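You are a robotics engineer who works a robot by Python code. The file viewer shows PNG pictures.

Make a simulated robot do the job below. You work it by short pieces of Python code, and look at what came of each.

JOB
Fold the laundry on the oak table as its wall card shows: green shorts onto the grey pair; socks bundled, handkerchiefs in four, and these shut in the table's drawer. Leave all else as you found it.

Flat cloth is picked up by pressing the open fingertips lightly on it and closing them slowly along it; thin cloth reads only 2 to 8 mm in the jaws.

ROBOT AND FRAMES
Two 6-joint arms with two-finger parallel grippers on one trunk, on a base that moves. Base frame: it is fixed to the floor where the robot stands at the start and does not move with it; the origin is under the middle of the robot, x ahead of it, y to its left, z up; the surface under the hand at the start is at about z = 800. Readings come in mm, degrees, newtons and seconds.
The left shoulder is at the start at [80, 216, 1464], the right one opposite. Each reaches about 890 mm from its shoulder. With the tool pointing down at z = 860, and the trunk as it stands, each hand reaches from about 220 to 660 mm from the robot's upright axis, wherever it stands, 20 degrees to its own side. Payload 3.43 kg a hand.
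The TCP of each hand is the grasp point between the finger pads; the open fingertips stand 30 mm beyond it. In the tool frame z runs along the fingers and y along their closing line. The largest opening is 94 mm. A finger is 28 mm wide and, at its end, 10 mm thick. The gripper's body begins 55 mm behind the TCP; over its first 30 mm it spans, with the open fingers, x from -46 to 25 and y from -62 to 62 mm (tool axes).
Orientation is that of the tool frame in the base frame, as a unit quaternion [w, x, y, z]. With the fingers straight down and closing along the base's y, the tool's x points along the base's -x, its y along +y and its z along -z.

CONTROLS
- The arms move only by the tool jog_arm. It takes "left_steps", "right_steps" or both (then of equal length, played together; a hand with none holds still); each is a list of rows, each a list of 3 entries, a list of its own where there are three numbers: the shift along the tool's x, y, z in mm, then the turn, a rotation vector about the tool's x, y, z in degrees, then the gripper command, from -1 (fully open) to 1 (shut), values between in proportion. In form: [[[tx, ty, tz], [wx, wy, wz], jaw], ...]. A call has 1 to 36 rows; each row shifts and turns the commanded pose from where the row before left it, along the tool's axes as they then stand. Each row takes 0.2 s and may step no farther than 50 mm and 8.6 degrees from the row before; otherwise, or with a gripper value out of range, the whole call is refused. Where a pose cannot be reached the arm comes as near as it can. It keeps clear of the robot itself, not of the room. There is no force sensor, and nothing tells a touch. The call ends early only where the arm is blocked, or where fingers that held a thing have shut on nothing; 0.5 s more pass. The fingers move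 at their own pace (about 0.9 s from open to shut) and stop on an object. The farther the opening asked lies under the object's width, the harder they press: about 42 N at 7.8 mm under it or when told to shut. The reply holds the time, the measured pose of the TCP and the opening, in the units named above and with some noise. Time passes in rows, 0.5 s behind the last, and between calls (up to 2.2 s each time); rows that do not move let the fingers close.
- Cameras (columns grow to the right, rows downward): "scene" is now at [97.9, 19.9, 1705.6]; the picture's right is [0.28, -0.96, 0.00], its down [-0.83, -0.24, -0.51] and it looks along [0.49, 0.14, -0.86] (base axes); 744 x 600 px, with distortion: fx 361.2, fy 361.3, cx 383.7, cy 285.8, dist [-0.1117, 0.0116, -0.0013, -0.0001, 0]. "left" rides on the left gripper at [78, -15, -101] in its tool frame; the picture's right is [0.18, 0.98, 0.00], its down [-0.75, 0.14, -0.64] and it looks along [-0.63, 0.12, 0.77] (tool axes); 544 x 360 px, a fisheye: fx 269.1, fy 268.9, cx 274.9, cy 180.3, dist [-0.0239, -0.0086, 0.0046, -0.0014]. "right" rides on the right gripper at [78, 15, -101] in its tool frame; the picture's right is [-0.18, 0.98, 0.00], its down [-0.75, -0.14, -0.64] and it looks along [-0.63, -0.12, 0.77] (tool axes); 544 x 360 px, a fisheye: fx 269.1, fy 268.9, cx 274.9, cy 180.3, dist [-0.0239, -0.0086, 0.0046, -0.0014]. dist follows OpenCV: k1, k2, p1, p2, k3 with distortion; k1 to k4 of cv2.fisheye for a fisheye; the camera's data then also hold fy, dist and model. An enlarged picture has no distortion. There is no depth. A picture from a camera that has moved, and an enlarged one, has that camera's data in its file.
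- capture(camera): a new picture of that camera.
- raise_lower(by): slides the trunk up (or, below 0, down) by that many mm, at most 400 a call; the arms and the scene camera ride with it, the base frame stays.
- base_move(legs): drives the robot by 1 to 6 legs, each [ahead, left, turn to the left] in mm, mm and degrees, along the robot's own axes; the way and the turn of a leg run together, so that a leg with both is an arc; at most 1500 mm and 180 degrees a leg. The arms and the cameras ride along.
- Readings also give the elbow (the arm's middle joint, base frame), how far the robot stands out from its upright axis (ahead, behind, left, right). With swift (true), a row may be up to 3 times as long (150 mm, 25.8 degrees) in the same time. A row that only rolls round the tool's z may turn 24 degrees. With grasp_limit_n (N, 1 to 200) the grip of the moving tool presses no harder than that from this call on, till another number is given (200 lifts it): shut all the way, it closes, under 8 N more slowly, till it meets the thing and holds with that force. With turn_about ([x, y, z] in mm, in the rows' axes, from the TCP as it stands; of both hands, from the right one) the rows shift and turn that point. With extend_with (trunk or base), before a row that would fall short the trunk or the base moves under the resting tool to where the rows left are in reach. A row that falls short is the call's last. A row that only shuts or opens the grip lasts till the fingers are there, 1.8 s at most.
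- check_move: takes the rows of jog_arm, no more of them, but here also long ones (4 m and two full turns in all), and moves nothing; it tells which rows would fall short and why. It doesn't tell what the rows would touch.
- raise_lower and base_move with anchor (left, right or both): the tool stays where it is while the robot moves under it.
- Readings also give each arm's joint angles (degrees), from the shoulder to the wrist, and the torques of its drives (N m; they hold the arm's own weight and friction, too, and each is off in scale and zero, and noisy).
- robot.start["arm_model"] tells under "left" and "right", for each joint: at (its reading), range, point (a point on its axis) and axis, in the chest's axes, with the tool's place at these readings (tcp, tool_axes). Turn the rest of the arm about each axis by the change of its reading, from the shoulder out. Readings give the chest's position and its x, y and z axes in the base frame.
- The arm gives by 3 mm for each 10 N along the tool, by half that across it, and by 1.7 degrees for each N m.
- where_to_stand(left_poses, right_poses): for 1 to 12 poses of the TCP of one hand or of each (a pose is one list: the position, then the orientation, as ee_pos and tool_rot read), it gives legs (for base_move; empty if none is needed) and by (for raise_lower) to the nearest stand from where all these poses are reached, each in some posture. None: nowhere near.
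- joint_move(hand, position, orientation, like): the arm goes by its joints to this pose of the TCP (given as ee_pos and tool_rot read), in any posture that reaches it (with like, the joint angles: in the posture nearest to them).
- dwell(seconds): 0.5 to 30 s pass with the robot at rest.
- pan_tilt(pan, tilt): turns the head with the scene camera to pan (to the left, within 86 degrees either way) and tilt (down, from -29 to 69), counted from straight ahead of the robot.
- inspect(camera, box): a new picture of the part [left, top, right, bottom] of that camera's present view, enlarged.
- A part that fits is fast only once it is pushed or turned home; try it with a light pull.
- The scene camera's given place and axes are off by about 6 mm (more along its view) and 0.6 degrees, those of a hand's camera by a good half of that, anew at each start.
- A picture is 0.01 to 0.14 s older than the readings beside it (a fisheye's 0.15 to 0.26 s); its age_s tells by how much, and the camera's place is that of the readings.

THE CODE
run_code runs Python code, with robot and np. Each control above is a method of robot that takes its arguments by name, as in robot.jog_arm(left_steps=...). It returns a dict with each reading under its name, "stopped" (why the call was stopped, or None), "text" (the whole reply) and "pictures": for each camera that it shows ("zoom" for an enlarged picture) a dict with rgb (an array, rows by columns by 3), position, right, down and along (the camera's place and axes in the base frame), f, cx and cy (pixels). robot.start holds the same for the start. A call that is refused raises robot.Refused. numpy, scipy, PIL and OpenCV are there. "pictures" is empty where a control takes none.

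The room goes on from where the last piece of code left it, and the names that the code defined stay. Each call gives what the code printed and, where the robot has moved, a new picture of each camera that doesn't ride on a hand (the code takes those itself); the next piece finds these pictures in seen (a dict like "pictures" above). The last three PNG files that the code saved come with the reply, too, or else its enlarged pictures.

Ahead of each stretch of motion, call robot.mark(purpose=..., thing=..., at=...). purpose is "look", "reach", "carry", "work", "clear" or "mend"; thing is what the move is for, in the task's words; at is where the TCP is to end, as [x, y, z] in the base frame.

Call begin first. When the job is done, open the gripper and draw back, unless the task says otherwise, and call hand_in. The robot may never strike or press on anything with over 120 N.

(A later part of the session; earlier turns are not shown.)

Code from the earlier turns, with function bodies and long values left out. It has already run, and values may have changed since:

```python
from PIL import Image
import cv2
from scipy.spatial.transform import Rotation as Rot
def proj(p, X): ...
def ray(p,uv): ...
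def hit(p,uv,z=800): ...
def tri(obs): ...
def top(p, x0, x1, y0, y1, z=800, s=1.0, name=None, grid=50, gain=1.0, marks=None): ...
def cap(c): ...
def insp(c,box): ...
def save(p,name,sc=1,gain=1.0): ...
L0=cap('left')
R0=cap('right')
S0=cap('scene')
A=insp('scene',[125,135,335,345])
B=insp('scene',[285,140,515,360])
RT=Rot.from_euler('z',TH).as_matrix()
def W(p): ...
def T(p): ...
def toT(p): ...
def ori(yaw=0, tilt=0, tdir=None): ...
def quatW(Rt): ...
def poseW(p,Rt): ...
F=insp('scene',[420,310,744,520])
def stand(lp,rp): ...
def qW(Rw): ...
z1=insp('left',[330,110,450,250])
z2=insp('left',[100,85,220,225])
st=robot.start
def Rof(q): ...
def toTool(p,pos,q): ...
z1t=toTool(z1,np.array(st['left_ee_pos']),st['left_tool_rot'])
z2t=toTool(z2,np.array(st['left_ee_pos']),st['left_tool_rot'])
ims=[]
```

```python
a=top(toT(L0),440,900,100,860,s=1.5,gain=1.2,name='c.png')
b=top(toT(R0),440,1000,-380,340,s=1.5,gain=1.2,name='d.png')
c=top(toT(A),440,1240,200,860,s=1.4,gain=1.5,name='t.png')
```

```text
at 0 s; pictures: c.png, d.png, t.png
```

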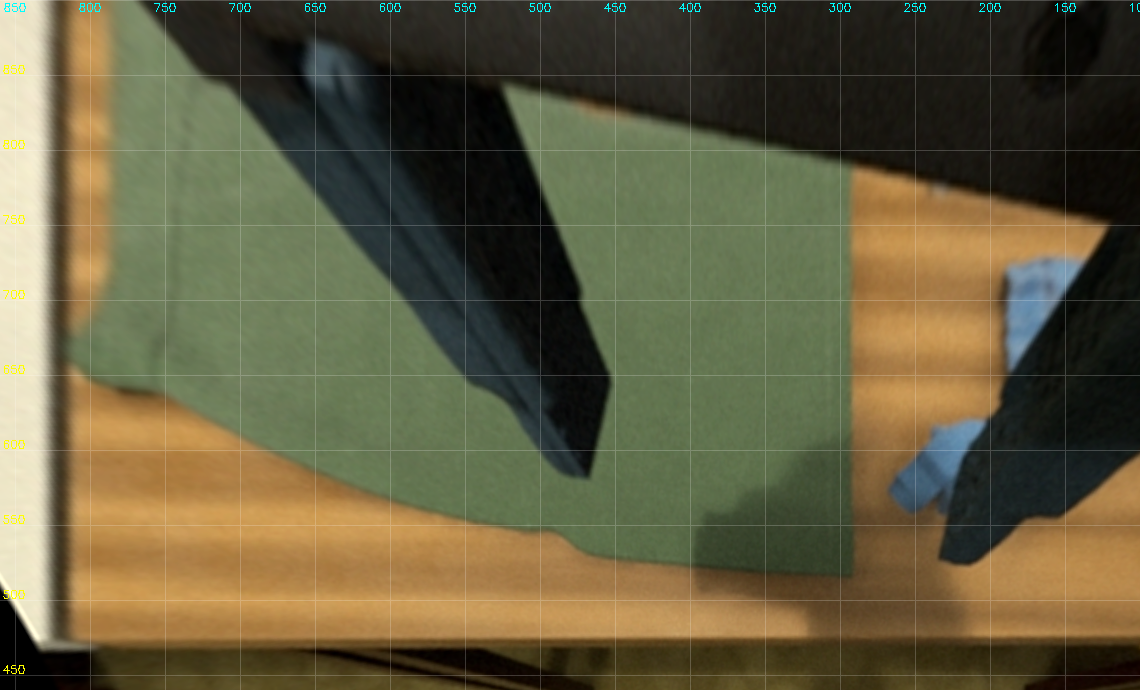

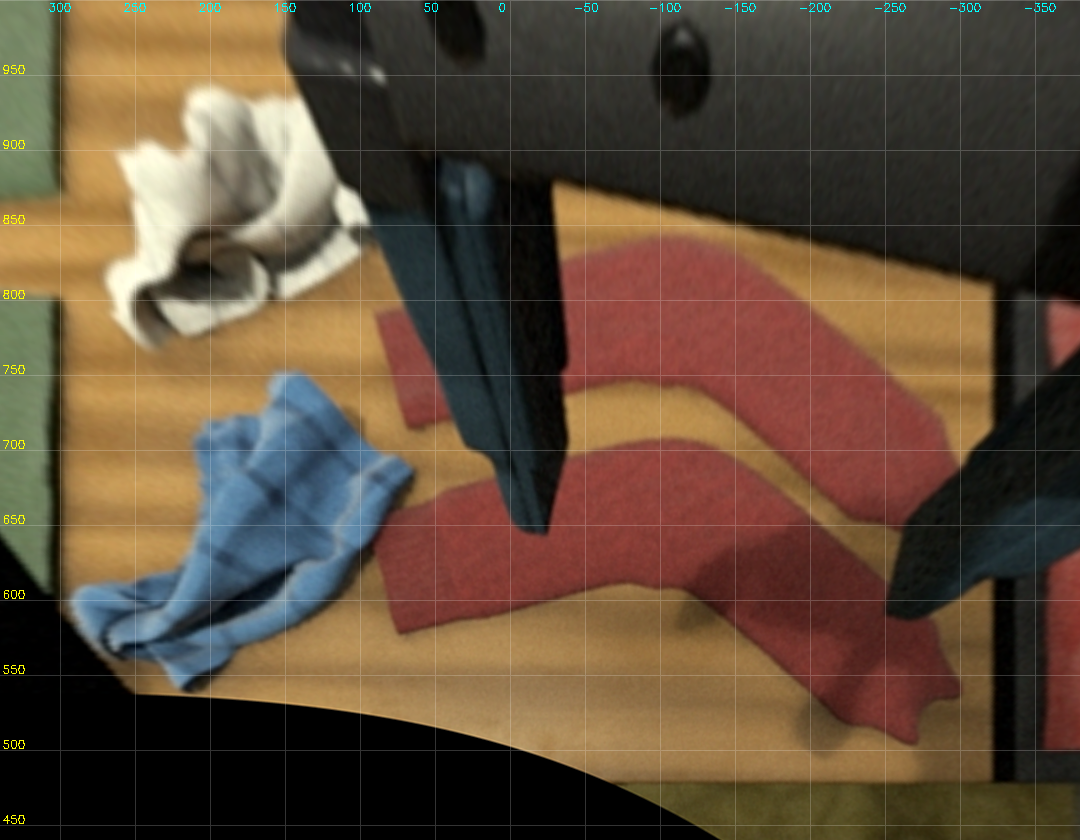

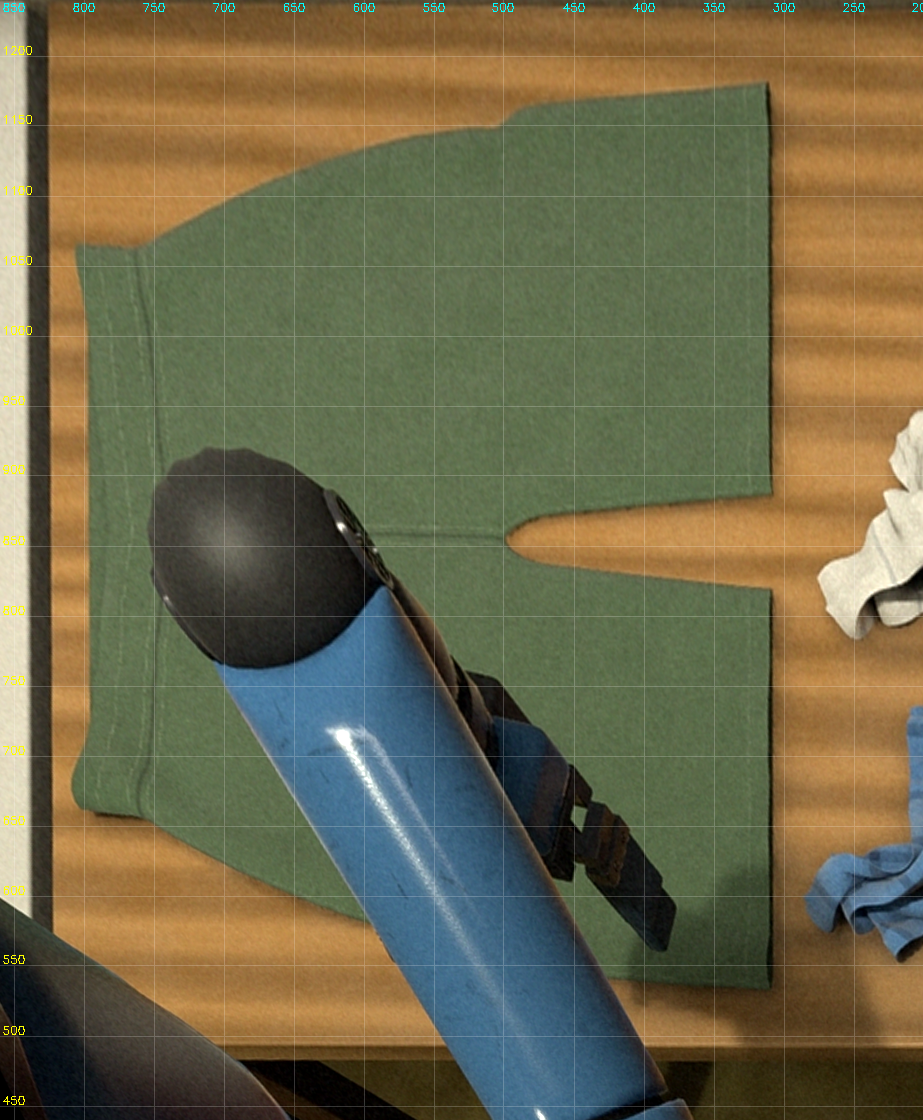

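```python
from scipy.optimize import least_squares
CAL={'scene':np.zeros(6),'left':np.zeros(6),'right':np.zeros(6)}
def fix(p,c):
    # c: shift (cam axes, mm), turn (cam axes, deg)
    R=np.stack([p['right'],p['down'],p['along']],1); U,_,V=np.linalg.svd(R); R=U@V
    o=dict(p); o['position']=np.asarray(p['position'])+R@c[:3]
    R=R@Rot.from_rotvec(np.radians(c[3:])).as_matrix()
    o['right'],o['down'],o['along']=R.T
    return o
At,Bt,Lt,Rt_,St=[toT(x) for x in (A,B,L0,R0,S0)]
top(toT(B),440,1000,-380,340,s=1.5,gain=1.5,name='c.png')
z3=insp('right',[330,85,450,225]); save(z3,'d.png',gain=2.2)
z4=insp('right',[110,110,230,250]); save(z4,'t.png',gain=2.2)
```

```text
at 0 s; pictures: c.png, d.png, t.png
```

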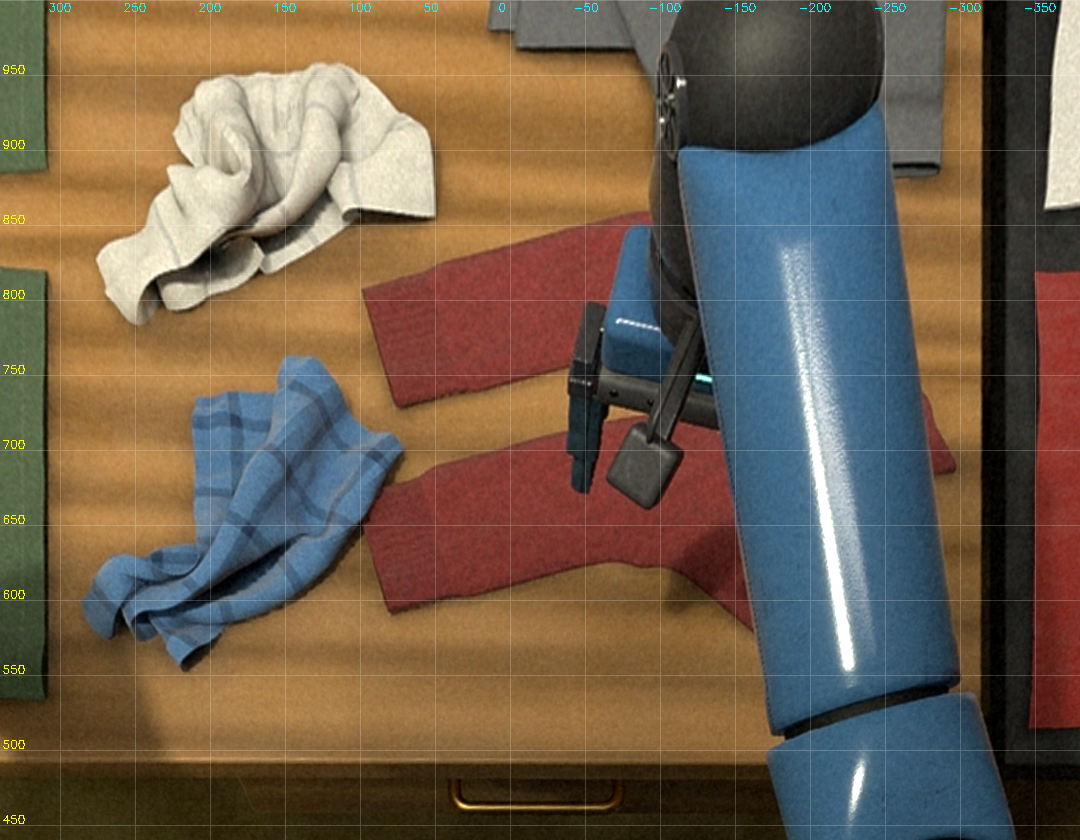

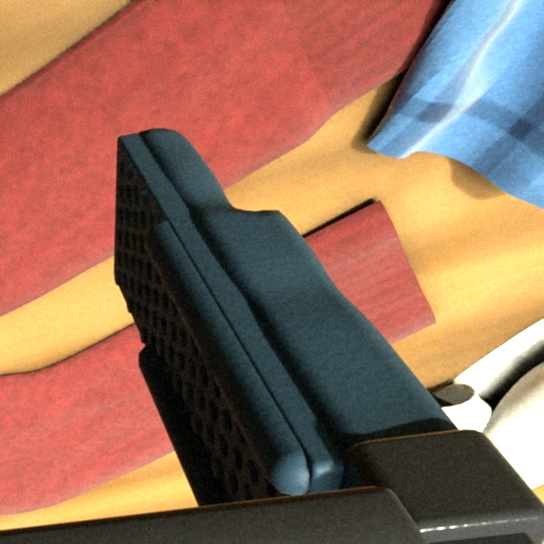

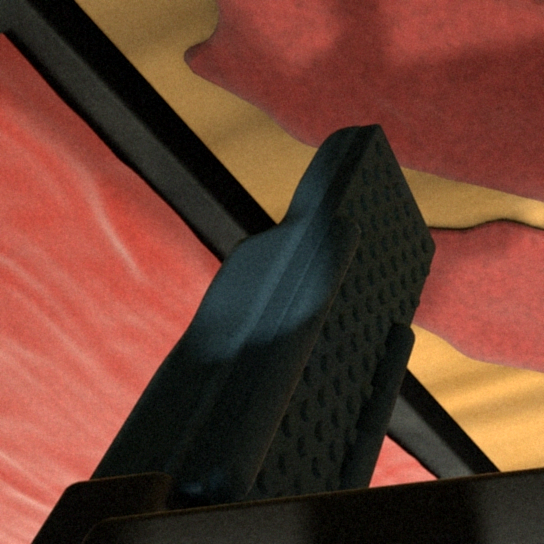

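```python
z3t=toTool(z3,np.array(st['right_ee_pos']),st['right_tool_rot']); z4t=toTool(z4,np.array(st['right_ee_pos']),st['right_tool_rot'])
FING=[('left',z1t,(146,111),14,1),('left',z1t,(86,241),-14,1),('left',z2t,(409,114),14,-1),('left',z2t,(415,263),-14,-1),
      ('right',z3t,(118,137),14,1),('right',z3t,(114,282),-14,1),('right',z4t,(379,124),14,-1),('right',z4t,(436,247),-14,-1)]
def px(p,u,v): return proj(p,[u,v,800])
def tp(p,x1,y1,s,c,r): return px(p,x1-r/s,y1-c/s)
M=[ # (list of (cam,pic,pixel), height over table)
 ([('scene',Bt,tp(Bt,1000,340,1.5,388,612)),('right',Rt_,tp(Rt_,1000,340,1.5,399,633))],2),
 ([('scene',Bt,tp(Bt,1000,340,1.5,398,407)),('right',Rt_,tp(Rt_,1000,340,1.5,408,428))],2),
 ([('scene',Bt,tp(Bt,1000,340,1.5,362,290)),('right',Rt_,tp(Rt_,1000,340,1.5,376,314))],2),
 ([('scene',Bt,tp(Bt,1000,340,1.5,47,271)),('right',Rt_,tp(Rt_,1000,340,1.5,58,297))],2),
 ([('scene',Bt,tp(Bt,1000,340,1.5,47,171)),('right',Rt_,tp(Rt_,1000,340,1.5,58,196))],2),
 ([('scene',Bt,tp(Bt,1000,340,1.5,45,697)),('left',Lt,tp(Lt,900,860,1.5,852,576))],3),
 ([('scene',At,tp(At,1240,860,1.4,143,816)),('left',Lt,tp(Lt,900,860,1.5,152,392))],6),
 ([('scene',At,np.array([626,91.])),('right',Rt_,np.array([496,240.]))],3),
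]
def res(x):
    c={'scene':x[:6],'left':x[6:12],'right':x[12:18]}; zt=x[18]; y0=x[19]; r=[]
    for obs,h in M:
        (c1,p1,u1),(c2,p2,u2)=obs
        r+=list((hit(fix(p1,c[c1]),u1,zt+h)[0]-hit(fix(p2,c[c2]),u2,zt+h)[0])[:2]/(6 if u2[0]==496 else 1.5))
    for cam,p,uv,xx,sg in FING:
        r+=list((proj(fix(p,c[cam]),[xx,sg*y0,30])-uv)/2.5)
    r+=list(x[:6]/[4,4,6,.4,.4,.4])+list(x[6:12]/[2,2,3,.25,.25,.25])+list(x[12:18]/[2,2,3,.25,.25,.25])+[(zt-800)/4]
    return np.array(r)
x0=np.r_[np.zeros(18),800,50]
s=least_squares(res,x0); print(np.round(s.x,2)); print(np.round(res(s.x),1))
CAL={'scene':s.x[:6],'left':s.x[6:12],'right':s.x[12:18]}
# arm model
AM=st['arm_model']
IDX=[0,1,3,4,5,6]
def fk(side,q):
    m=AM[side]; R=np.eye(3); t=np.zeros(3); pts=[]
    for j,i in enumerate(IDX):
        a=np.array(m['axis'][i]); p=np.array(m['point'][i]); pts.append(R@p+t)
        Ri=Rot.from_rotvec(a/np.linalg.norm(a)*np.radians(q[j]-m['at'][i])).as_matrix()
        t=R@(p-Ri@p)+t; R=R@Ri
    return R@np.array(m['tcp'])+t, R@np.array(m['tool_axes']).T, pts
LO={s_:np.array([AM[s_]['range'][i][0] for i in IDX]) for s_ in AM}; HI={s_:np.array([AM[s_]['range'][i][1] for i in IDX]) for s_ in AM}
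def ik(side,p,R,q0):
    def f(q):
        P,Q,_=fk(side,q); return np.r_[P-p,Rot.from_matrix(Q@R.T).as_rotvec()*200]
    s=least_squares(f,np.clip(q0,LO[side]+.01,HI[side]-.01),bounds=(LO[side],HI[side]),xtol=1e-4,ftol=1e-5,max_nfev=40)
    return s.x,np.linalg.norm(s.fun)
def ikT(side,p,R,base,q0=None):
    # base=(u,v,heading in table frame,shoulder z)
    Rb=Rot.from_euler('z',base[2],degrees=True).as_matrix(); o=np.array([base[0],base[1],base[3]])
    if q0 is None: q0=np.array([0,30,80,0,-90,0.])
    q,e=ik(side,(np.asarray(p)-o)@Rb,Rb.T@R,q0)
    pts=[Rb@a+o for a in fk(side,q)[2]]
    return q,e,pts
print(ikT('left',T(st['left_ee_pos']),RT.T@Rof(st['left_tool_rot']),(0,0,-13.2,1464)))
```

```text
[ 5.220e+00  3.690e+00 -5.540e+00 -6.100e-01  2.100e-01 -2.800e-01
  1.280e+00 -7.600e-01  6.000e+00  6.000e-02 -2.800e-01 -2.000e-02
 -2.230e+00 -4.700e-01 -3.190e+00  1.000e-01  5.000e-02 -7.000e-02
  8.055e+02  4.876e+01]
[-0.6 -0.2 -0.5 -0.6  0.7  1.2  0.7  0.2  0.1  0.2  0.1  1.   0.2 -1.
 -1.  -1.2  0.2 -0.  -0.3  0.4  0.  -0.6  0.2  0.4 -0.1  0.5 -0.1 -1.6
  0.   0.1 -0.2  0.8  1.3  0.9 -0.9 -1.5  0.5 -0.7  0.6 -0.4  2.   0.2
 -1.1 -0.1 -1.1 -0.2 -1.1  0.4  0.2 -0.3  1.4]
(array([  37.08606237,    7.70498106,  107.45278673,   -0.18584882,
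       -114.99995227,  -37.1697287 ]), np.float64(0.8357149572593955), [array([ 126.80385107,  191.60668922, 1566.1       ]), array([ 126.80384795,  191.60670235, 1464.2       ]), array([ 204.86395571,  226.16096002, 1110.06269209]), array([ 303.38232979,  269.77843003, 1119.83286509]), array([ 481.99724261,  348.90837452, 1211.61633202]), array([ 482.15336623,  349.12060407, 1141.61675642])])
at 0 s; pictures: none, as the robot has not moved
```

```python
from scipy.interpolate import PchipInterpolator
from scipy.spatial.transform import RotationSpline, Slerp
ZT=804.0
CMD={}; LAST={}
def sync(r,sides=('left','right')):
    for s_ in sides:
        CMD[s_]=[T(r[s_+'_ee_pos']),RT.T@Rof(r[s_+'_tool_rot']),CMD[s_][2] if s_ in CMD else 94.]
def note(r):
    LAST.clear(); LAST.update({k:v for k,v in r.items() if k!='pictures'})
def base():
    c=T(LAST['chest position']); ax=T(LAST['chest axes'][0]); return (c[0],c[1],np.degrees(np.arctan2(ax[1],ax[0])),c[2])
sync(st); note(st)
def tipoff(R):
    # offset from the TCP to the lowest line of the fingertips
    x=R[:,0]; k=np.clip(-x[2]/0.05,-1,1)
    return R[:,2]*30+x*14*k
def at(tip,R,w): return [np.asarray(tip,float)-tipoff(R),R,w]
def path(wl,wr,step=40,astep=7,wstep=22,ease=True,minrows=1):
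    wl=wl or []; wr=wr or []
    n=max(len(wl),len(wr)); Wp={}
    for s_,w in (('left',wl),('right',wr)):
        if w: assert len(w)==n; Wp[s_]=[CMD[s_]]+list(w)
    steps=np.broadcast_to(step,(n,))
    seg=[]
    for i in range(n):
        d=0.05
        for w in Wp.values():
            d=max(d,np.linalg.norm(w[i+1][0]-w[i][0])/steps[i],np.degrees(Rot.from_matrix(w[i][1].T@w[i+1][1]).magnitude())/astep,abs(w[i+1][2]-w[i][2])/wstep)
        seg.append(d)
    t=np.r_[0,np.cumsum(seg)]
    N=max(int(np.ceil(t[-1]+(1.0 if ease else 0))),minrows)
    while True:
        wv=np.ones(N)
        if ease and N>=3: wv[0]=wv[-1]=.5
        ts=np.cumsum(wv)/wv.sum()*t[-1]; out={}; ok=True
        for s_,w in Wp.items():
            if n==1:
                P=w[0][0]+np.outer(ts/t[-1],w[1][0]-w[0][0])
            else:
                P=PchipInterpolator(t,np.array([a[0] for a in w]))(ts)
            Rs=Slerp(t,Rot.from_matrix(np.array([a[1] for a in w])))(np.clip(ts,0,t[-1])).as_matrix()
            G=np.interp(ts,t,[a[2] for a in w])
            out[s_]=[[P[i],Rs[i],G[i]] for i in range(N)]
            rr=rows(CMD[s_],out[s_])
            if max(np.linalg.norm(a[0]) for a in rr)>49.5 or max(np.linalg.norm(a[1]) for a in rr)>8.5: ok=False
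        if ok: return out
        N+=1
def rows(c,ps):
    o=[]
    for p in ps:
        o.append([[float(a) for a in (p[0]-c[0])@c[1]],[float(a) for a in np.degrees(Rot.from_matrix(c[1].T@p[1]).as_rotvec())],float(np.clip(1-p[2]/47,-1,1))]); c=p
    return o
def feas(pp,b=None,verbose=True,q0=None):
    b=b or base(); res_={}
    for s_,ps in pp.items():
        q=np.array(LAST[s_+'_joint angles'])[IDX] if q0 is None else q0[s_]; Q=[];E=[];PT=[]
        for p in ps:
            q,e,pts=ikT(s_,p[0],p[1],b,q); Q.append(q);E.append(e);PT.append(pts)
        Q=np.array(Q); PT=np.array(PT); res_[s_]=(Q,np.array(E),PT)
        camz=min((p[0]+p[1]@[78,0,-101])[2] for p in ps)
        if verbose: print(s_,len(ps),'err',round(max(E),1),'bad',[i for i,e in enumerate(E) if e>1.5],'qmin',np.round(Q.min(0)),'qmax',np.round(Q.max(0)),'dq',np.round(np.abs(np.diff(Q,axis=0)).max(),1) if len(Q)>1 else 0,'elbz',round(PT[:,2,2].min()),'camz',round(camz))
    return res_
def show(r):
    for s_ in ('left','right'):
        p=T(r[s_+'_ee_pos']); R=RT.T@Rof(r[s_+'_tool_rot'])
        print(s_,'tcp',np.round(p,1),'tip',np.round(p+tipoff(CMD[s_][1]),1),'err',np.round(p-CMD[s_][0],1),'rot',np.round(np.degrees(Rot.from_matrix(R@CMD[s_][1].T).as_rotvec()),1),'w',r[s_+'_gripper_width'],'tq',r[s_+'_joint torques'])
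    print('t',r['clock'],'stopped',r['stopped'],'base',np.round(base(),1))
def play(pp,hold=0,quiet=False,**kw):
    N=len(next(iter(pp.values())))
    pp={s_:list(v)+[v[-1]]*hold for s_,v in pp.items()}; N+=hold
    k=int(np.ceil(N/36)); cuts=np.linspace(0,N,k+1).round().astype(int)
    for a,b in zip(cuts[:-1],cuts[1:]):
        args={s_+'_steps':rows(CMD[s_],v[a:b]) for s_,v in pp.items()}
        r=robot.jog_arm(**args,**kw); note(r)
        for s_,v in pp.items(): CMD[s_]=list(v[b-1])
        if r['stopped']:
            print('STOPPED',r['text']); show(r); sync(r,list(pp)); return r
    if not quiet: show(r)
    return r
def mv(wl=None,wr=None,hold=0,quiet=False,kw={},**k):
    pp=path(wl,wr,**k); f=feas(pp,verbose=False)
    for s_ in f:
        if f[s_][1].max()>2.5: feas(pp); raise RuntimeError('out of reach')
    return play(pp,hold,quiet,**kw)
def mark(purpose,thing,p): robot.mark(purpose=purpose,thing=thing,at=[float(round(a,1)) for a in W(p)])
def drive(u,v,h,**kw):
    b=base(); d=Rot.from_euler('z',-b[2],degrees=True).apply([u-b[0],v-b[1],0])
    return d,h-b[2]
def capT(c): return fix(toT(cap(c)),CAL[c])
def inspT(c,box): return fix(toT(insp(c,box)),CAL[c])
def sceneT(u0,u1,v0,v1,name='t.png',s=1.5,z=None,gain=1.5,marks=None,grid=50):
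    z=z or ZT+2; p=capT('scene')
    uv=proj(p,np.array([[u,v,z] for u in (u0,(u0+u1)/2,u1) for v in (v0,(v0+v1)/2,v1)]))
    box=[max(0,uv[:,0].min()-3),max(0,uv[:,1].min()-3),min(744,uv[:,0].max()+3),min(600,uv[:,1].max()+3)]
    Z=inspT('scene',box); top(Z,u0,u1,v0,v1,z=z,s=s,name=name,gain=gain,marks=marks,grid=grid); return Z
sceneT(440,1240,200,860,s=1.4);
# test the fold poses
for b in [(100,540,0,1350),(150,540,0,1350),(150,540,0,1464),(180,560,-10,1400),(200,560,-10,1464)]:
    print(b)
    for nm,side,tip,yaw,tilts in (('pickR','right',(535,335,805),0,(0,20,35)),('pickL','left',(660,757,805),0,(0,20,35)),('apexR','right',(620,357,1120),0,(20,35,50,65)),('apexL','left',(620,735,1000),0,(20,35,50,65)),('putR','right',(925,357,815),0,(-20,0,20,35)),('putL','left',(810,735,815),0,(-20,0,20,35))):
        print('  ',nm,[(tl,round(ikT(side,*at(tip,ori(yaw,tl),0)[:2],b)[1])) for tl in tilts])
```

```text
(100, 540, 0, 1350)
   pickR [(0, 0), (20, 0), (35, 0)]
   pickL [(0, 0), (20, 0), (35, 0)]
   apexR [(20, 70), (35, 27), (50, 0), (65, 4)]
   apexL [(20, 10), (35, 0), (50, 0), (65, 0)]
   putR [(-20, 133), (0, 91), (20, 52), (35, 21)]
   putL [(-20, 56), (0, 11), (20, 0), (35, 0)]
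(150, 540, 0, 1350)
   pickR [(0, 0), (20, 0), (35, 0)]
   pickL [(0, 0), (20, 0), (35, 0)]
   apexR [(20, 79), (35, 37), (50, 32), (65, 46)]
   apexL [(20, 18), (35, 0), (50, 0), (65, 0)]
   putR [(-20, 99), (0, 55), (20, 14), (35, 0)]
   putL [(-20, 24), (0, 0), (20, 0), (35, 0)]
(150, 540, 0, 1464)
   pickR [(0, 0), (20, 0), (35, 0)]
   pickL [(0, 0), (20, 0), (35, 0)]
   apexR [(20, 21), (35, 0), (50, 0), (65, 0)]
   apexL [(20, 0), (35, 0), (50, 0), (65, 0)]
   putR [(-20, 138), (0, 100), (20, 66), (35, 42)]
   putL [(-20, 65), (0, 23), (20, 0), (35, 0)]
(180, 560, -10, 1400)
   pickR [(0, 0), (20, 0), (35, 0)]
   pickL [(0, 0), (20, 0), (35, 0)]
   apexR [(20, 53), (35, 9), (50, 9), (65, 11)]
   apexL [(20, 0), (35, 0), (50, 0), (65, 0)]
   putR [(-20, 120), (0, 79), (20, 41), (35, 12)]
   putL [(-20, 0), (0, 0), (20, 0), (35, 0)]
(200, 560, -10, 1464)
   pickR [(0, 0), (20, 0), (35, 0)]
   pickL [(0, 0), (20, 0), (35, 0)]
   apexR [(20, 22), (35, 0), (50, 0), (65, 0)]
   apexL [(20, 0), (35, 0), (50, 0), (65, 0)]
   putR [(-20, 130), (0, 91), (20, 57), (35, 33)]
   putL [(-20, 14), (0, 0), (20, 0), (35, 0)]
at 0 s; pictures: t.png
```

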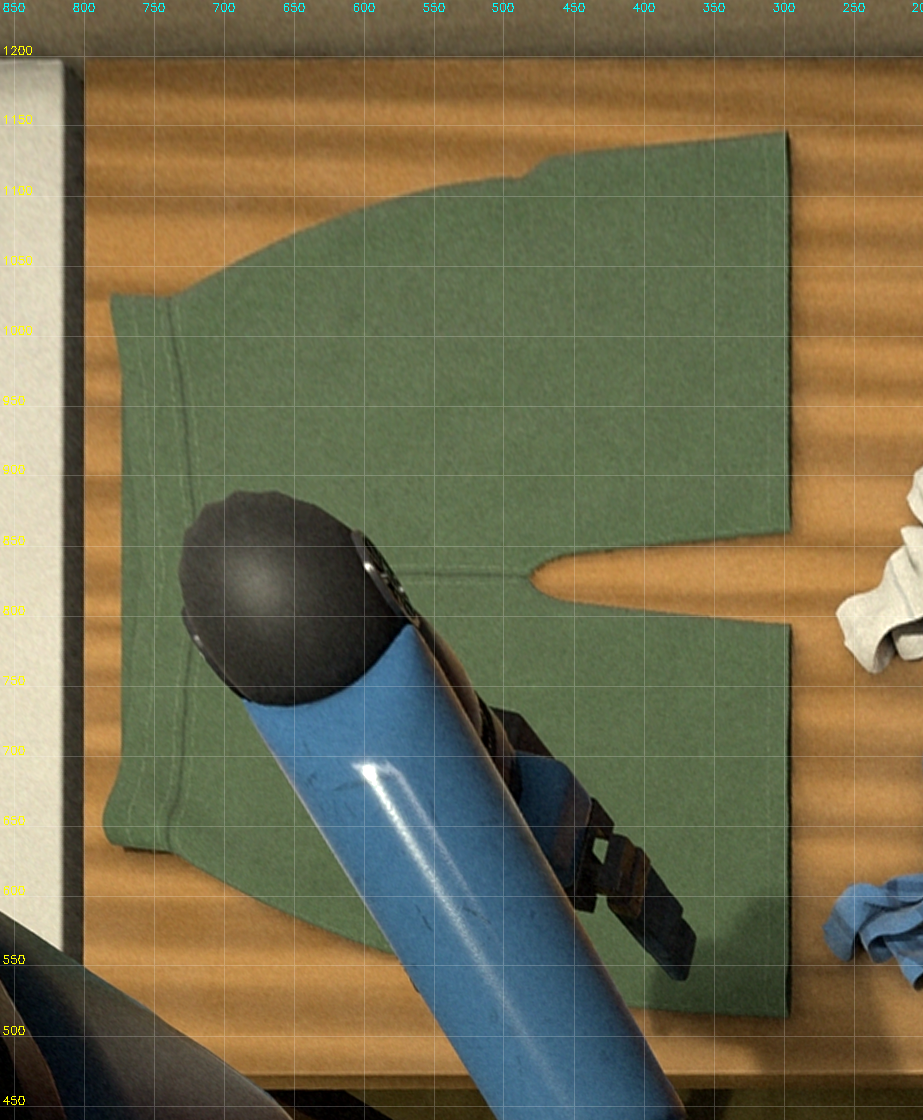

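```python
def rel(p,b):
    # pose as planned from stand b -> the same pose relative to the present stand
    c=base(); Rz=Rot.from_euler('z',c[2]-b[2],degrees=True).as_matrix()
    return [Rz@(p[0]-[b[0],b[1],b[3]])+[c[0],c[1],c[3]],Rz@p[1],p[2]]
def chk(wl=None,wr=None,b=None):
    a={}
    for s_,w in (('left',wl),('right',wr)):
        if w: a[s_+'_steps']=rows(CMD[s_],[rel(p,b) if b else p for p in w])
    return robot.check_move(**a)['text']
for b in [(300,440,0,1290),(320,440,0,1310)]:
    print(b)
    for nm,side,tip,yaw,tilts in (('pickR','right',(528,335,805),0,(-10,0,10,20,35)),('pickL','left',(648,740,805),0,(0,20,35)),('midR','right',(680,357,970),0,(20,35,50,65)),('apexR','right',(828,357,1110),0,(35,50,60,70,80)),('apexL','left',(828,718,990),0,(20,35,50,65)),('putR','right',(1130,357,820),0,(20,30,35,40,45)),('putL','left',(1015,718,820),0,(-20,0,20,35))):
        print('  ',nm,[(tl,round(ikT(side,*at(tip,ori(yaw,tl),0)[:2],b)[1])) for tl in tilts])
    for tl in (0,10,20):
        print(tl,chk(wl=[at((648,740,900),ori(0,20),50),at((648,740,805),ori(0,20),50)],wr=[at((600,335,880),ori(0,tl),50),at((528,335,805),ori(0,tl),50)],b=b))
```

```text
(300, 440, 0, 1290)
   pickR [(-10, 21), (0, 0), (10, 0), (20, 0), (35, 0)]
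   pickL [(0, 7), (20, 0), (35, 0)]
   midR [(20, 42), (35, 14), (50, 20), (65, 3)]
   apexR [(35, 45), (50, 1), (60, 0), (70, 0), (80, 0)]
   apexL [(20, 34), (35, 0), (50, 0), (65, 0)]
   putR [(20, 43), (30, 20), (35, 10), (40, 1), (45, 0)]
   putL [(-20, 44), (0, 0), (20, 0), (35, 0)]
0 left hand would fall short: row 1 (row 1: joint 5 at its end (1 is at the shoulder); short by 176.0 mm and 19.0 degrees; another posture of the arm reaches the last pose; with extend_with the robot looks for a place from which the rows are in reach)
right hand would fall short: row 1, 2 (row 1: joint 5 at its end (1 is at the shoulder); short by 216.0 mm and 0.0 degrees; another posture of the arm reaches the last pose; with extend_with the robot looks for a place from which the rows are in reach)
10 left hand would fall short: row 1 (row 1: joint 5 at its end (1 is at the shoulder); short by 176.0 mm and 19.0 degrees; another posture of the arm reaches the last pose; with extend_with the robot looks for a place from which the rows are in reach)
right hand would fall short: row 1, 2 (row 1: joint 5 at its end (1 is at the shoulder); short by 189.0 mm and 6.0 degrees; another posture of the arm reaches the last pose; with extend_with the robot looks for a place from which the rows are in reach)
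20 left hand would fall short: row 1 (row 1: joint 5 at its end (1 is at the shoulder); short by 176.0 mm and 19.0 degrees; another posture of the arm reaches the last pose; with extend_with the robot looks for a place from which the rows are in reach)
right hand would fall short: row 1 (row 1: joint 3 at its end (1 is at the shoulder); short by 6.0 mm and 0.0 degrees; another posture of the arm reaches the last pose; with extend_with the robot looks for a place from which the rows are in reach)
(320, 440, 0, 1310)
   pickR [(-10, 7), (0, 0), (10, 0), (20, 0), (35, 0)]
   pickL [(0, 0), (20, 0), (35, 0)]
   midR [(20, 32), (35, 16), (50, 17), (65, 0)]
   apexR [(35, 41), (50, 0), (60, 0), (70, 0), (80, 0)]
   apexL [(20, 27), (35, 0), (50, 0), (65, 0)]
   putR [(20, 34), (30, 12), (35, 1), (40, 0), (45, 0)]
   putL [(-20, 35), (0, 0), (20, 0), (35, 0)]
0 left hand would fall short: row 1, 2 (row 1: joint 5 at its end (1 is at the shoulder); short by 156.0 mm and 17.0 degrees; the last pose is in reach with the trunk moved by -50.0 mm; with extend_with the robot looks for a place from which the rows are in reach)
right hand would fall short: row 1, 2 (row 1: joint 5 at its end (1 is at the shoulder); short by 220.0 mm and 0.0 degrees; another posture of the arm reaches the last pose; with extend_with the robot looks for a place from which the rows are in reach)
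10 left hand would fall short: row 1, 2 (row 1: joint 5 at its end (1 is at the shoulder); short by 151.0 mm and 16.0 degrees; the last pose is in reach with the trunk moved by -50.0 mm; with extend_with the robot looks for a place from which the rows are in reach)
right hand would fall short: row 1 (row 1: joint 5 at its end (1 is at the shoulder); short by 183.0 mm and 6.0 degrees; another posture of the arm reaches the last pose; with extend_with the robot looks for a place from which the rows are in reach)
20 left hand would fall short: row 1, 2 (row 1: joint 5 at its end (1 is at the shoulder); short by 156.0 mm and 17.0 degrees; the last pose is in reach with the trunk moved by -50.0 mm; with extend_with the robot looks for a place from which the rows are in reach)
right hand would fall short: row 2 (row 2: the arm would meet the robot's body; short by 29.0 mm and 0.0 degrees; no clear posture reaches the last pose from here; it does with the base 71.0 mm ahead and 71.0 to the left; it does with the tool turned by [0.0, 15.0, 0.0] degrees about the base axes; with extend_with the robot looks for a place from which the rows are in reach)
at 0 s; pictures: scene
```

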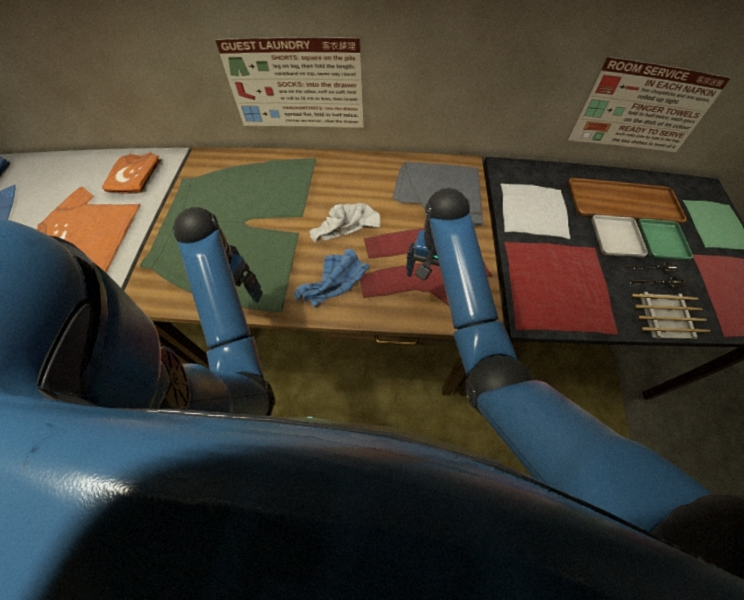

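```python
def go(u,v,h,**kw):
    d,dh=drive(u,v,h); th=np.radians(dh)
    if abs(th)>1e-3:
        V=np.array([[np.sin(th),-(1-np.cos(th))],[1-np.cos(th),np.sin(th)]])/th; a=np.linalg.solve(V,d[:2])
    else: a=d[:2]
    b0=base(); r=robot.base_move(legs=[[float(a[0]),float(a[1]),float(dh)]],**kw); note(r); sync(r); show(r); return r
def trunk(by,**kw):
    r=robot.raise_lower(by=float(by),**kw); note(r); sync(r); show(r); return r
mark('reach','green shorts',[648,740,900])
r=go(100,440,0); print(r['text']); print(r['pictures'].keys())
```

```text
left tcp [ 487.2  885.5 1008.1] tip [487.6 885.7 978.1] err [0. 0. 0.] rot [0. 0. 0.] w 94.0 tq [1.56, 9.3, 0.49, 6.56, 0.01, 0.03, -0.12]
right tcp [ 651.1  461.2 1012.6] tip [651.1 461.3 982.6] err [0. 0. 0.] rot [0. 0. 0.] w 94.0 tq [1.32, 19.8, 0.29, 7.92, 0.52, 0.25, 0.06]
t 3.2 stopped None base [9.8800e+01 4.3350e+02 1.0000e-01 1.4642e+03]
clock: 3.2
left_ee_pos: [272.1, 973.4, 1008.1]
left_tool_rot: [-0.001, -0.117, 0.993, 0.002]
left_gripper_width: 94.0
left_joint angles: [37.1, 7.7, 0.0, 107.6, -0.1, -115.3, -37.1]
left_joint torques: [1.56, 9.3, 0.49, 6.56, 0.01, 0.03, -0.12]
left_elbow: [79.0, 741.0, 1110.0]
right_ee_pos: [528.6, 597.7, 1012.6]
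right_tool_rot: [0.0, -0.117, 0.993, 0.001]
right_gripper_width: 94.0
right_joint angles: [-27.0, 30.2, 0.0, 75.0, 0.0, -105.3, 27.0]
right_joint torques: [1.32, 19.8, 0.29, 7.92, 0.52, 0.25, 0.06]
right_elbow: [288.0, 395.0, 1170.0]
trunk travel left (down, up): [-796.0, 44.0]
robot x, y, heading: [-3.4, 448.0, 13.1]
stands out: [600.0, 360.0, 510.0, 350.0]
chest position: [-2.8, 444.6, 1464.2]
chest axes: [[0.973, 0.2306, 0.0], [-0.2306, 0.973, 0.0018], [0.0004, -0.0018, 1.0]]
head pan, tilt: [16.3, 59.3]
dict_keys([])
at 3 s; pictures: scene
```

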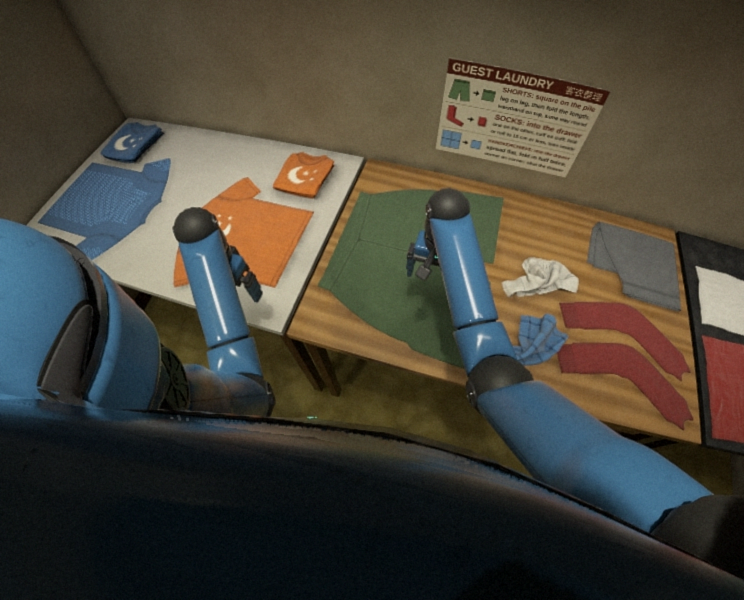

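```python
S1=sceneT(440,1240,-380,340,s=1.4,name='t.png')
S1r=toT(insp('scene',[480,200,720,460]))
L1=toT(cap('left'));R1=toT(cap('right'))
top(fix(R1,CAL['right']),440,1000,150,860,z=806,s=1.5,gain=1.2,name='d.png')
top(fix(L1,CAL['left']),400,900,450,1000,z=806,s=1.5,gain=1.2,name='c.png');
```

```text
at 3 s; pictures: t.png, d.png, c.png
```

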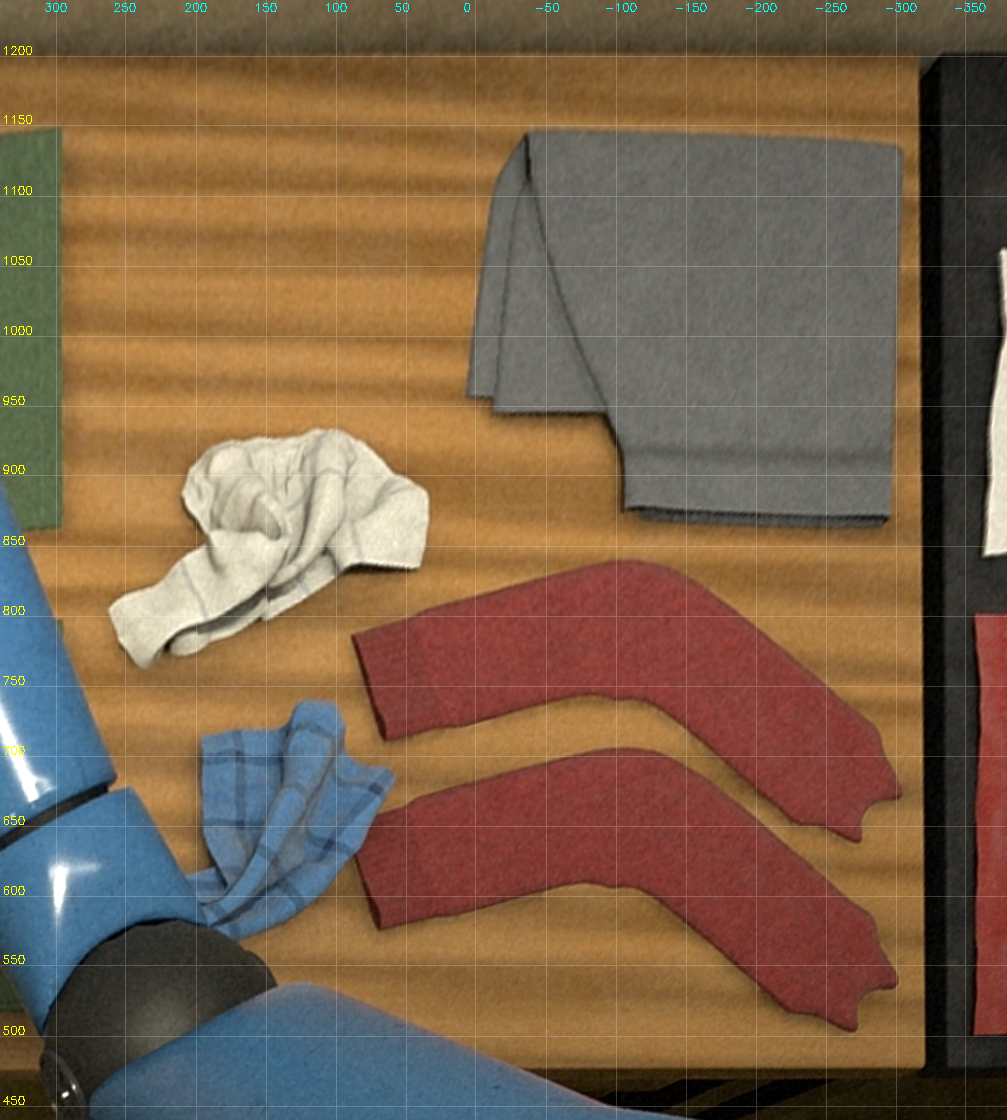

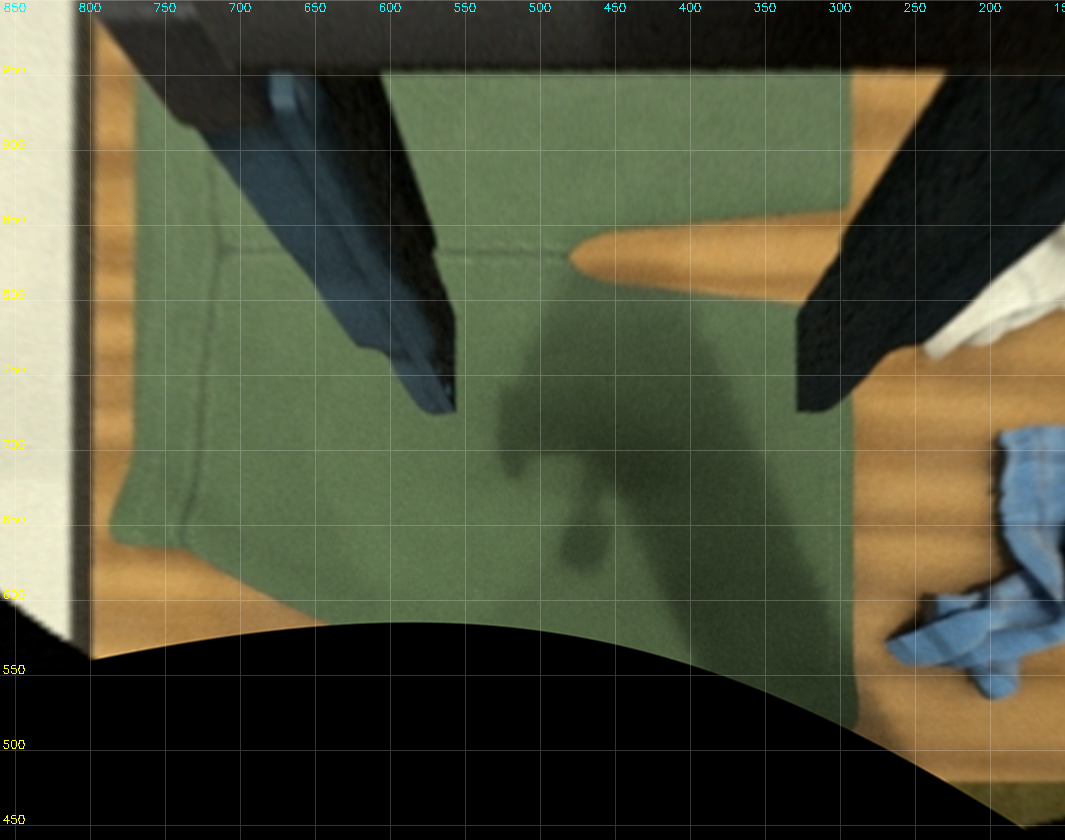

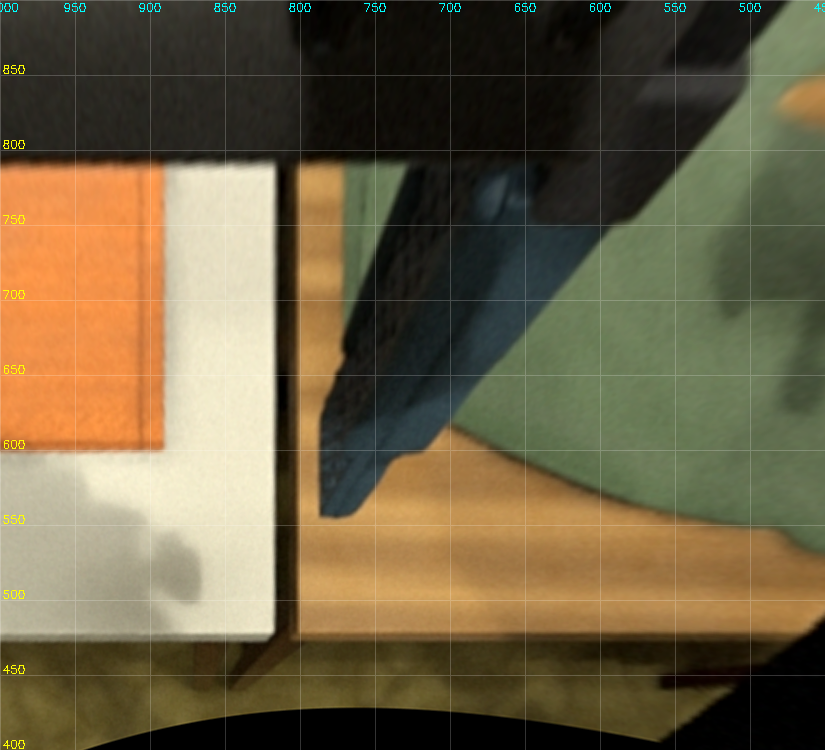

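```python
b1=(base()[0],base()[1],0,1310); b2=(320,435,0,1310)
keep=dict(CMD)
CMD['right']=at((531,355,805),ori(0,30),0); CMD['left']=at((650,720,805),ori(0,30),0)
q0={'left':np.array([0,30,80,0,-90,0.]),'right':np.array([0,30,80,0,-90,0.])}
pp=path([at((658,720,850),ori(0,32),0),at((685,720,905),ori(0,36),0),at((718,720,940),ori(0,40),0)],[at((545,355,880),ori(0,36),0),at((605,355,985),ori(0,45),0),at((700,355,1060),ori(0,55),0)],step=30)
feas(pp,b1,q0=q0)
CMD['right']=at((920,355,1060),ori(0,55),0); CMD['left']=at((938,720,940),ori(0,40),0)
pp=path([at((975,720,890),ori(0,25),0),at((1000,720,820),ori(0,8),0)],[at((1030,355,965),ori(0,45),0),at((1115,355,820),ori(0,35),0)],step=30)
feas(pp,b2,q0=q0)
CMD.update(keep)
dz=base()[3]-1310
wl=[at((640,742,805+45+dz),ori(0,30),50)]; wr=[at((521,333,805+45+dz),ori(0,30),50)]
feas(path(wl,wr)); print(chk(wl,wr))
mark('reach','green shorts, near leg',wr[0][0]-[0,0,dz])
mv(wl,wr)
trunk(-dz)
L=capT('left');R=capT('right'); save(np.hstack([L['rgb'],R['rgb']]),'c.png',1.4,1.2)
```

```text
left 12 err 0.0 bad [] qmin [ 10.   4. 106.   6. -88. -10.] qmax [ 11.  15. 113.   6. -80.  -8.] dq 2.2 elbz 951 camz 895
right 12 err 0.0 bad [] qmin [-30. -10. 122. -19. -96.  13.] qmax [-22.  17. 134. -15. -84.  27.] dq 3.8 elbz 946 camz 899
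left 12 err 0.0 bad [] qmin [  7.  16.  54.   1. -92.  -8.] qmax [ 10.  41. 110.   6. -88.  -7.] dq 7.3 elbz 972 camz 941
right 12 err 0.0 bad [] qmin [-21.  18.  33. -17. -89.  13.] qmax [-13.  49. 123.  -9. -48.  17.] dq 13.5 elbz 977 camz 891
left 7 err 0.0 bad [] qmin [  14.    5.  109.    1. -114.  -35.] qmax [ 35.   7. 113.   8. -87. -13.] dq 5.8 elbz 1106 camz 1086
right 7 err 0.0 bad [] qmin [ -27.  -12.   82.  -13. -106.   23.] qmax [-26.  26. 129.  -1. -90.  27.] dq 11.6 elbz 1100 camz 1086
every row is in reach
left tcp [ 636.1  743.6 1037. ] tip [ 639.   743.6 1004. ] err [-1.   1.6 -0.2] rot [-0.3  0.2  0. ] w 50.2 tq [1.48, 8.59, 0.65, 7.44, 0.16, 0.55, -0.15]
right tcp [ 518.4  334.7 1037.6] tip [ 521.3  334.7 1004.6] err [0.3 1.7 0.4] rot [-0.   0.3 -0.1] w 50.0 tq [1.04, 7.29, 0.45, 8.01, 0.15, 0.64, 0.03]
t 5.8 stopped None base [9.9300e+01 4.3680e+02 1.0000e-01 1.4642e+03]
left tcp [636.3 743.4 884. ] tip [639.1 743.3 851. ] err [0. 0. 0.] rot [0. 0. 0.] w 50.2 tq [1.82, 8.43, 0.7, 7.32, 0.24, 0.59, -0.19]
right tcp [517.4 334.2 883.9] tip [520.1 334.2 850.9] err [0. 0. 0.] rot [0. 0. 0.] w 50.0 tq [1.28, 6.71, -0.06, 7.47, 0.09, 0.78, 0.08]
t 8.3 stopped None base [9.880e+01 4.366e+02 1.000e-01 1.310e+03]
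at 8 s; pictures: scene, c.png
```

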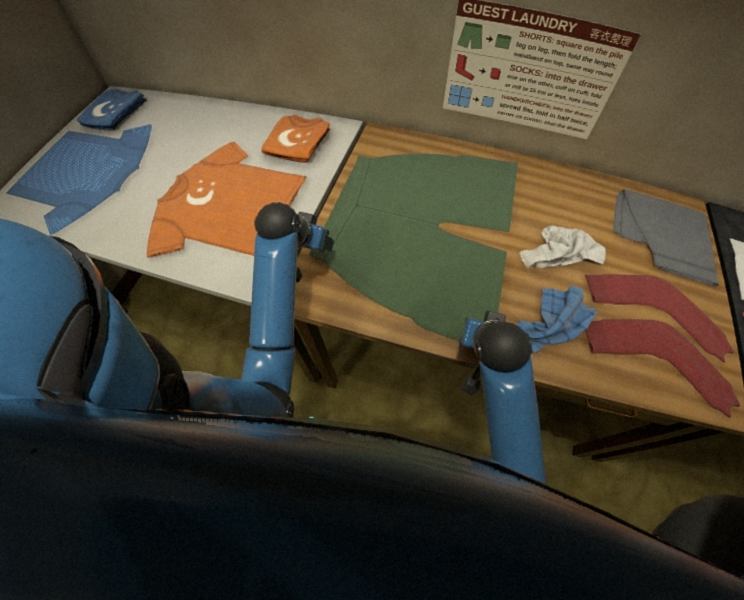

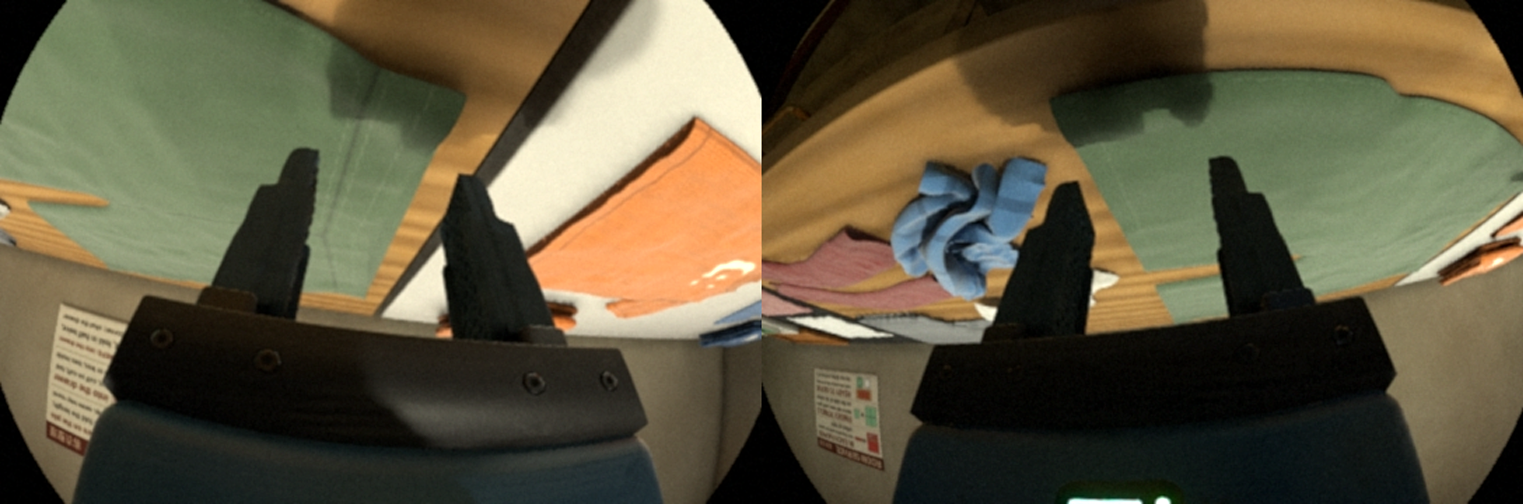

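```python
r=robot.capture(camera='left'); print([k for k in r.keys()])
a=top(L,580,760,640,830,z=806,s=3.5,gain=1.3,grid=20)
b=top(R,460,640,230,420,z=806,s=3.5,gain=1.3,grid=20)
Image.fromarray(np.hstack([a,b])).save('t.png')
print(tri([(R,(1051/1.4-544,99/1.4)),(fix(Lt,CAL['left']),(229.5,90)),(fix(Bt,CAL['scene']),tp(Bt,1000,340,1.5,45,697))]))
```

```text
['stopped', 'text', 'taken', 'pictures']
(array([514.59136059, 295.82266654, 806.54750707]), [array([-0.1,  1.2]), array([ 0.7, -0.4]), array([0.6, 0.3])])
at 8 s; pictures: t.png
```

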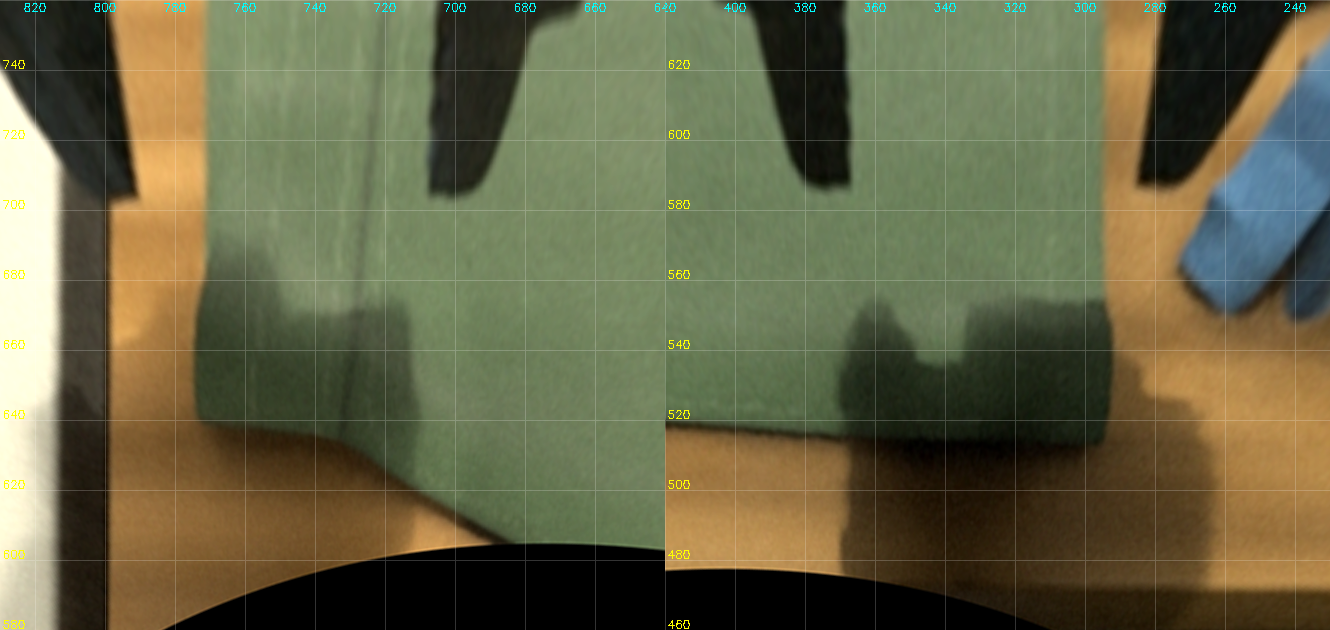

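```python
def hands(name='c.png',sc=1.4,g=1.3):
    L=capT('left');R=capT('right'); save(np.hstack([L['rgb'],R['rgb']]),name,sc,g); return L,R
mark('reach','green shorts, near leg',at((530,333,805),ori(0,30),50)[0])
mv([at((652,734,806),ori(0,30),50)],[at((530,333,806),ori(0,30),50)],step=14)
L,R=hands()
```

```text
left tcp [650.2 734.  837.8] tip [653.1 734.  804.8] err [ 1.1  0.  -1.2] rot [ 0.2 -0.1  0.1] w 50.2 tq [1.69, 9.18, 0.67, 7.6, 0.26, 0.45, -0.16]
right tcp [527.6 333.4 838.3] tip [530.5 333.4 805.3] err [ 0.5  0.4 -0.7] rot [-0.4 -0.4 -0.1] w 50.0 tq [1.24, 7.08, 0.29, 8.02, 0.11, 0.72, 0.07]
t 10.3 stopped None base [9.890e+01 4.366e+02 1.000e-01 1.310e+03]
at 10 s; pictures: scene, c.png
```

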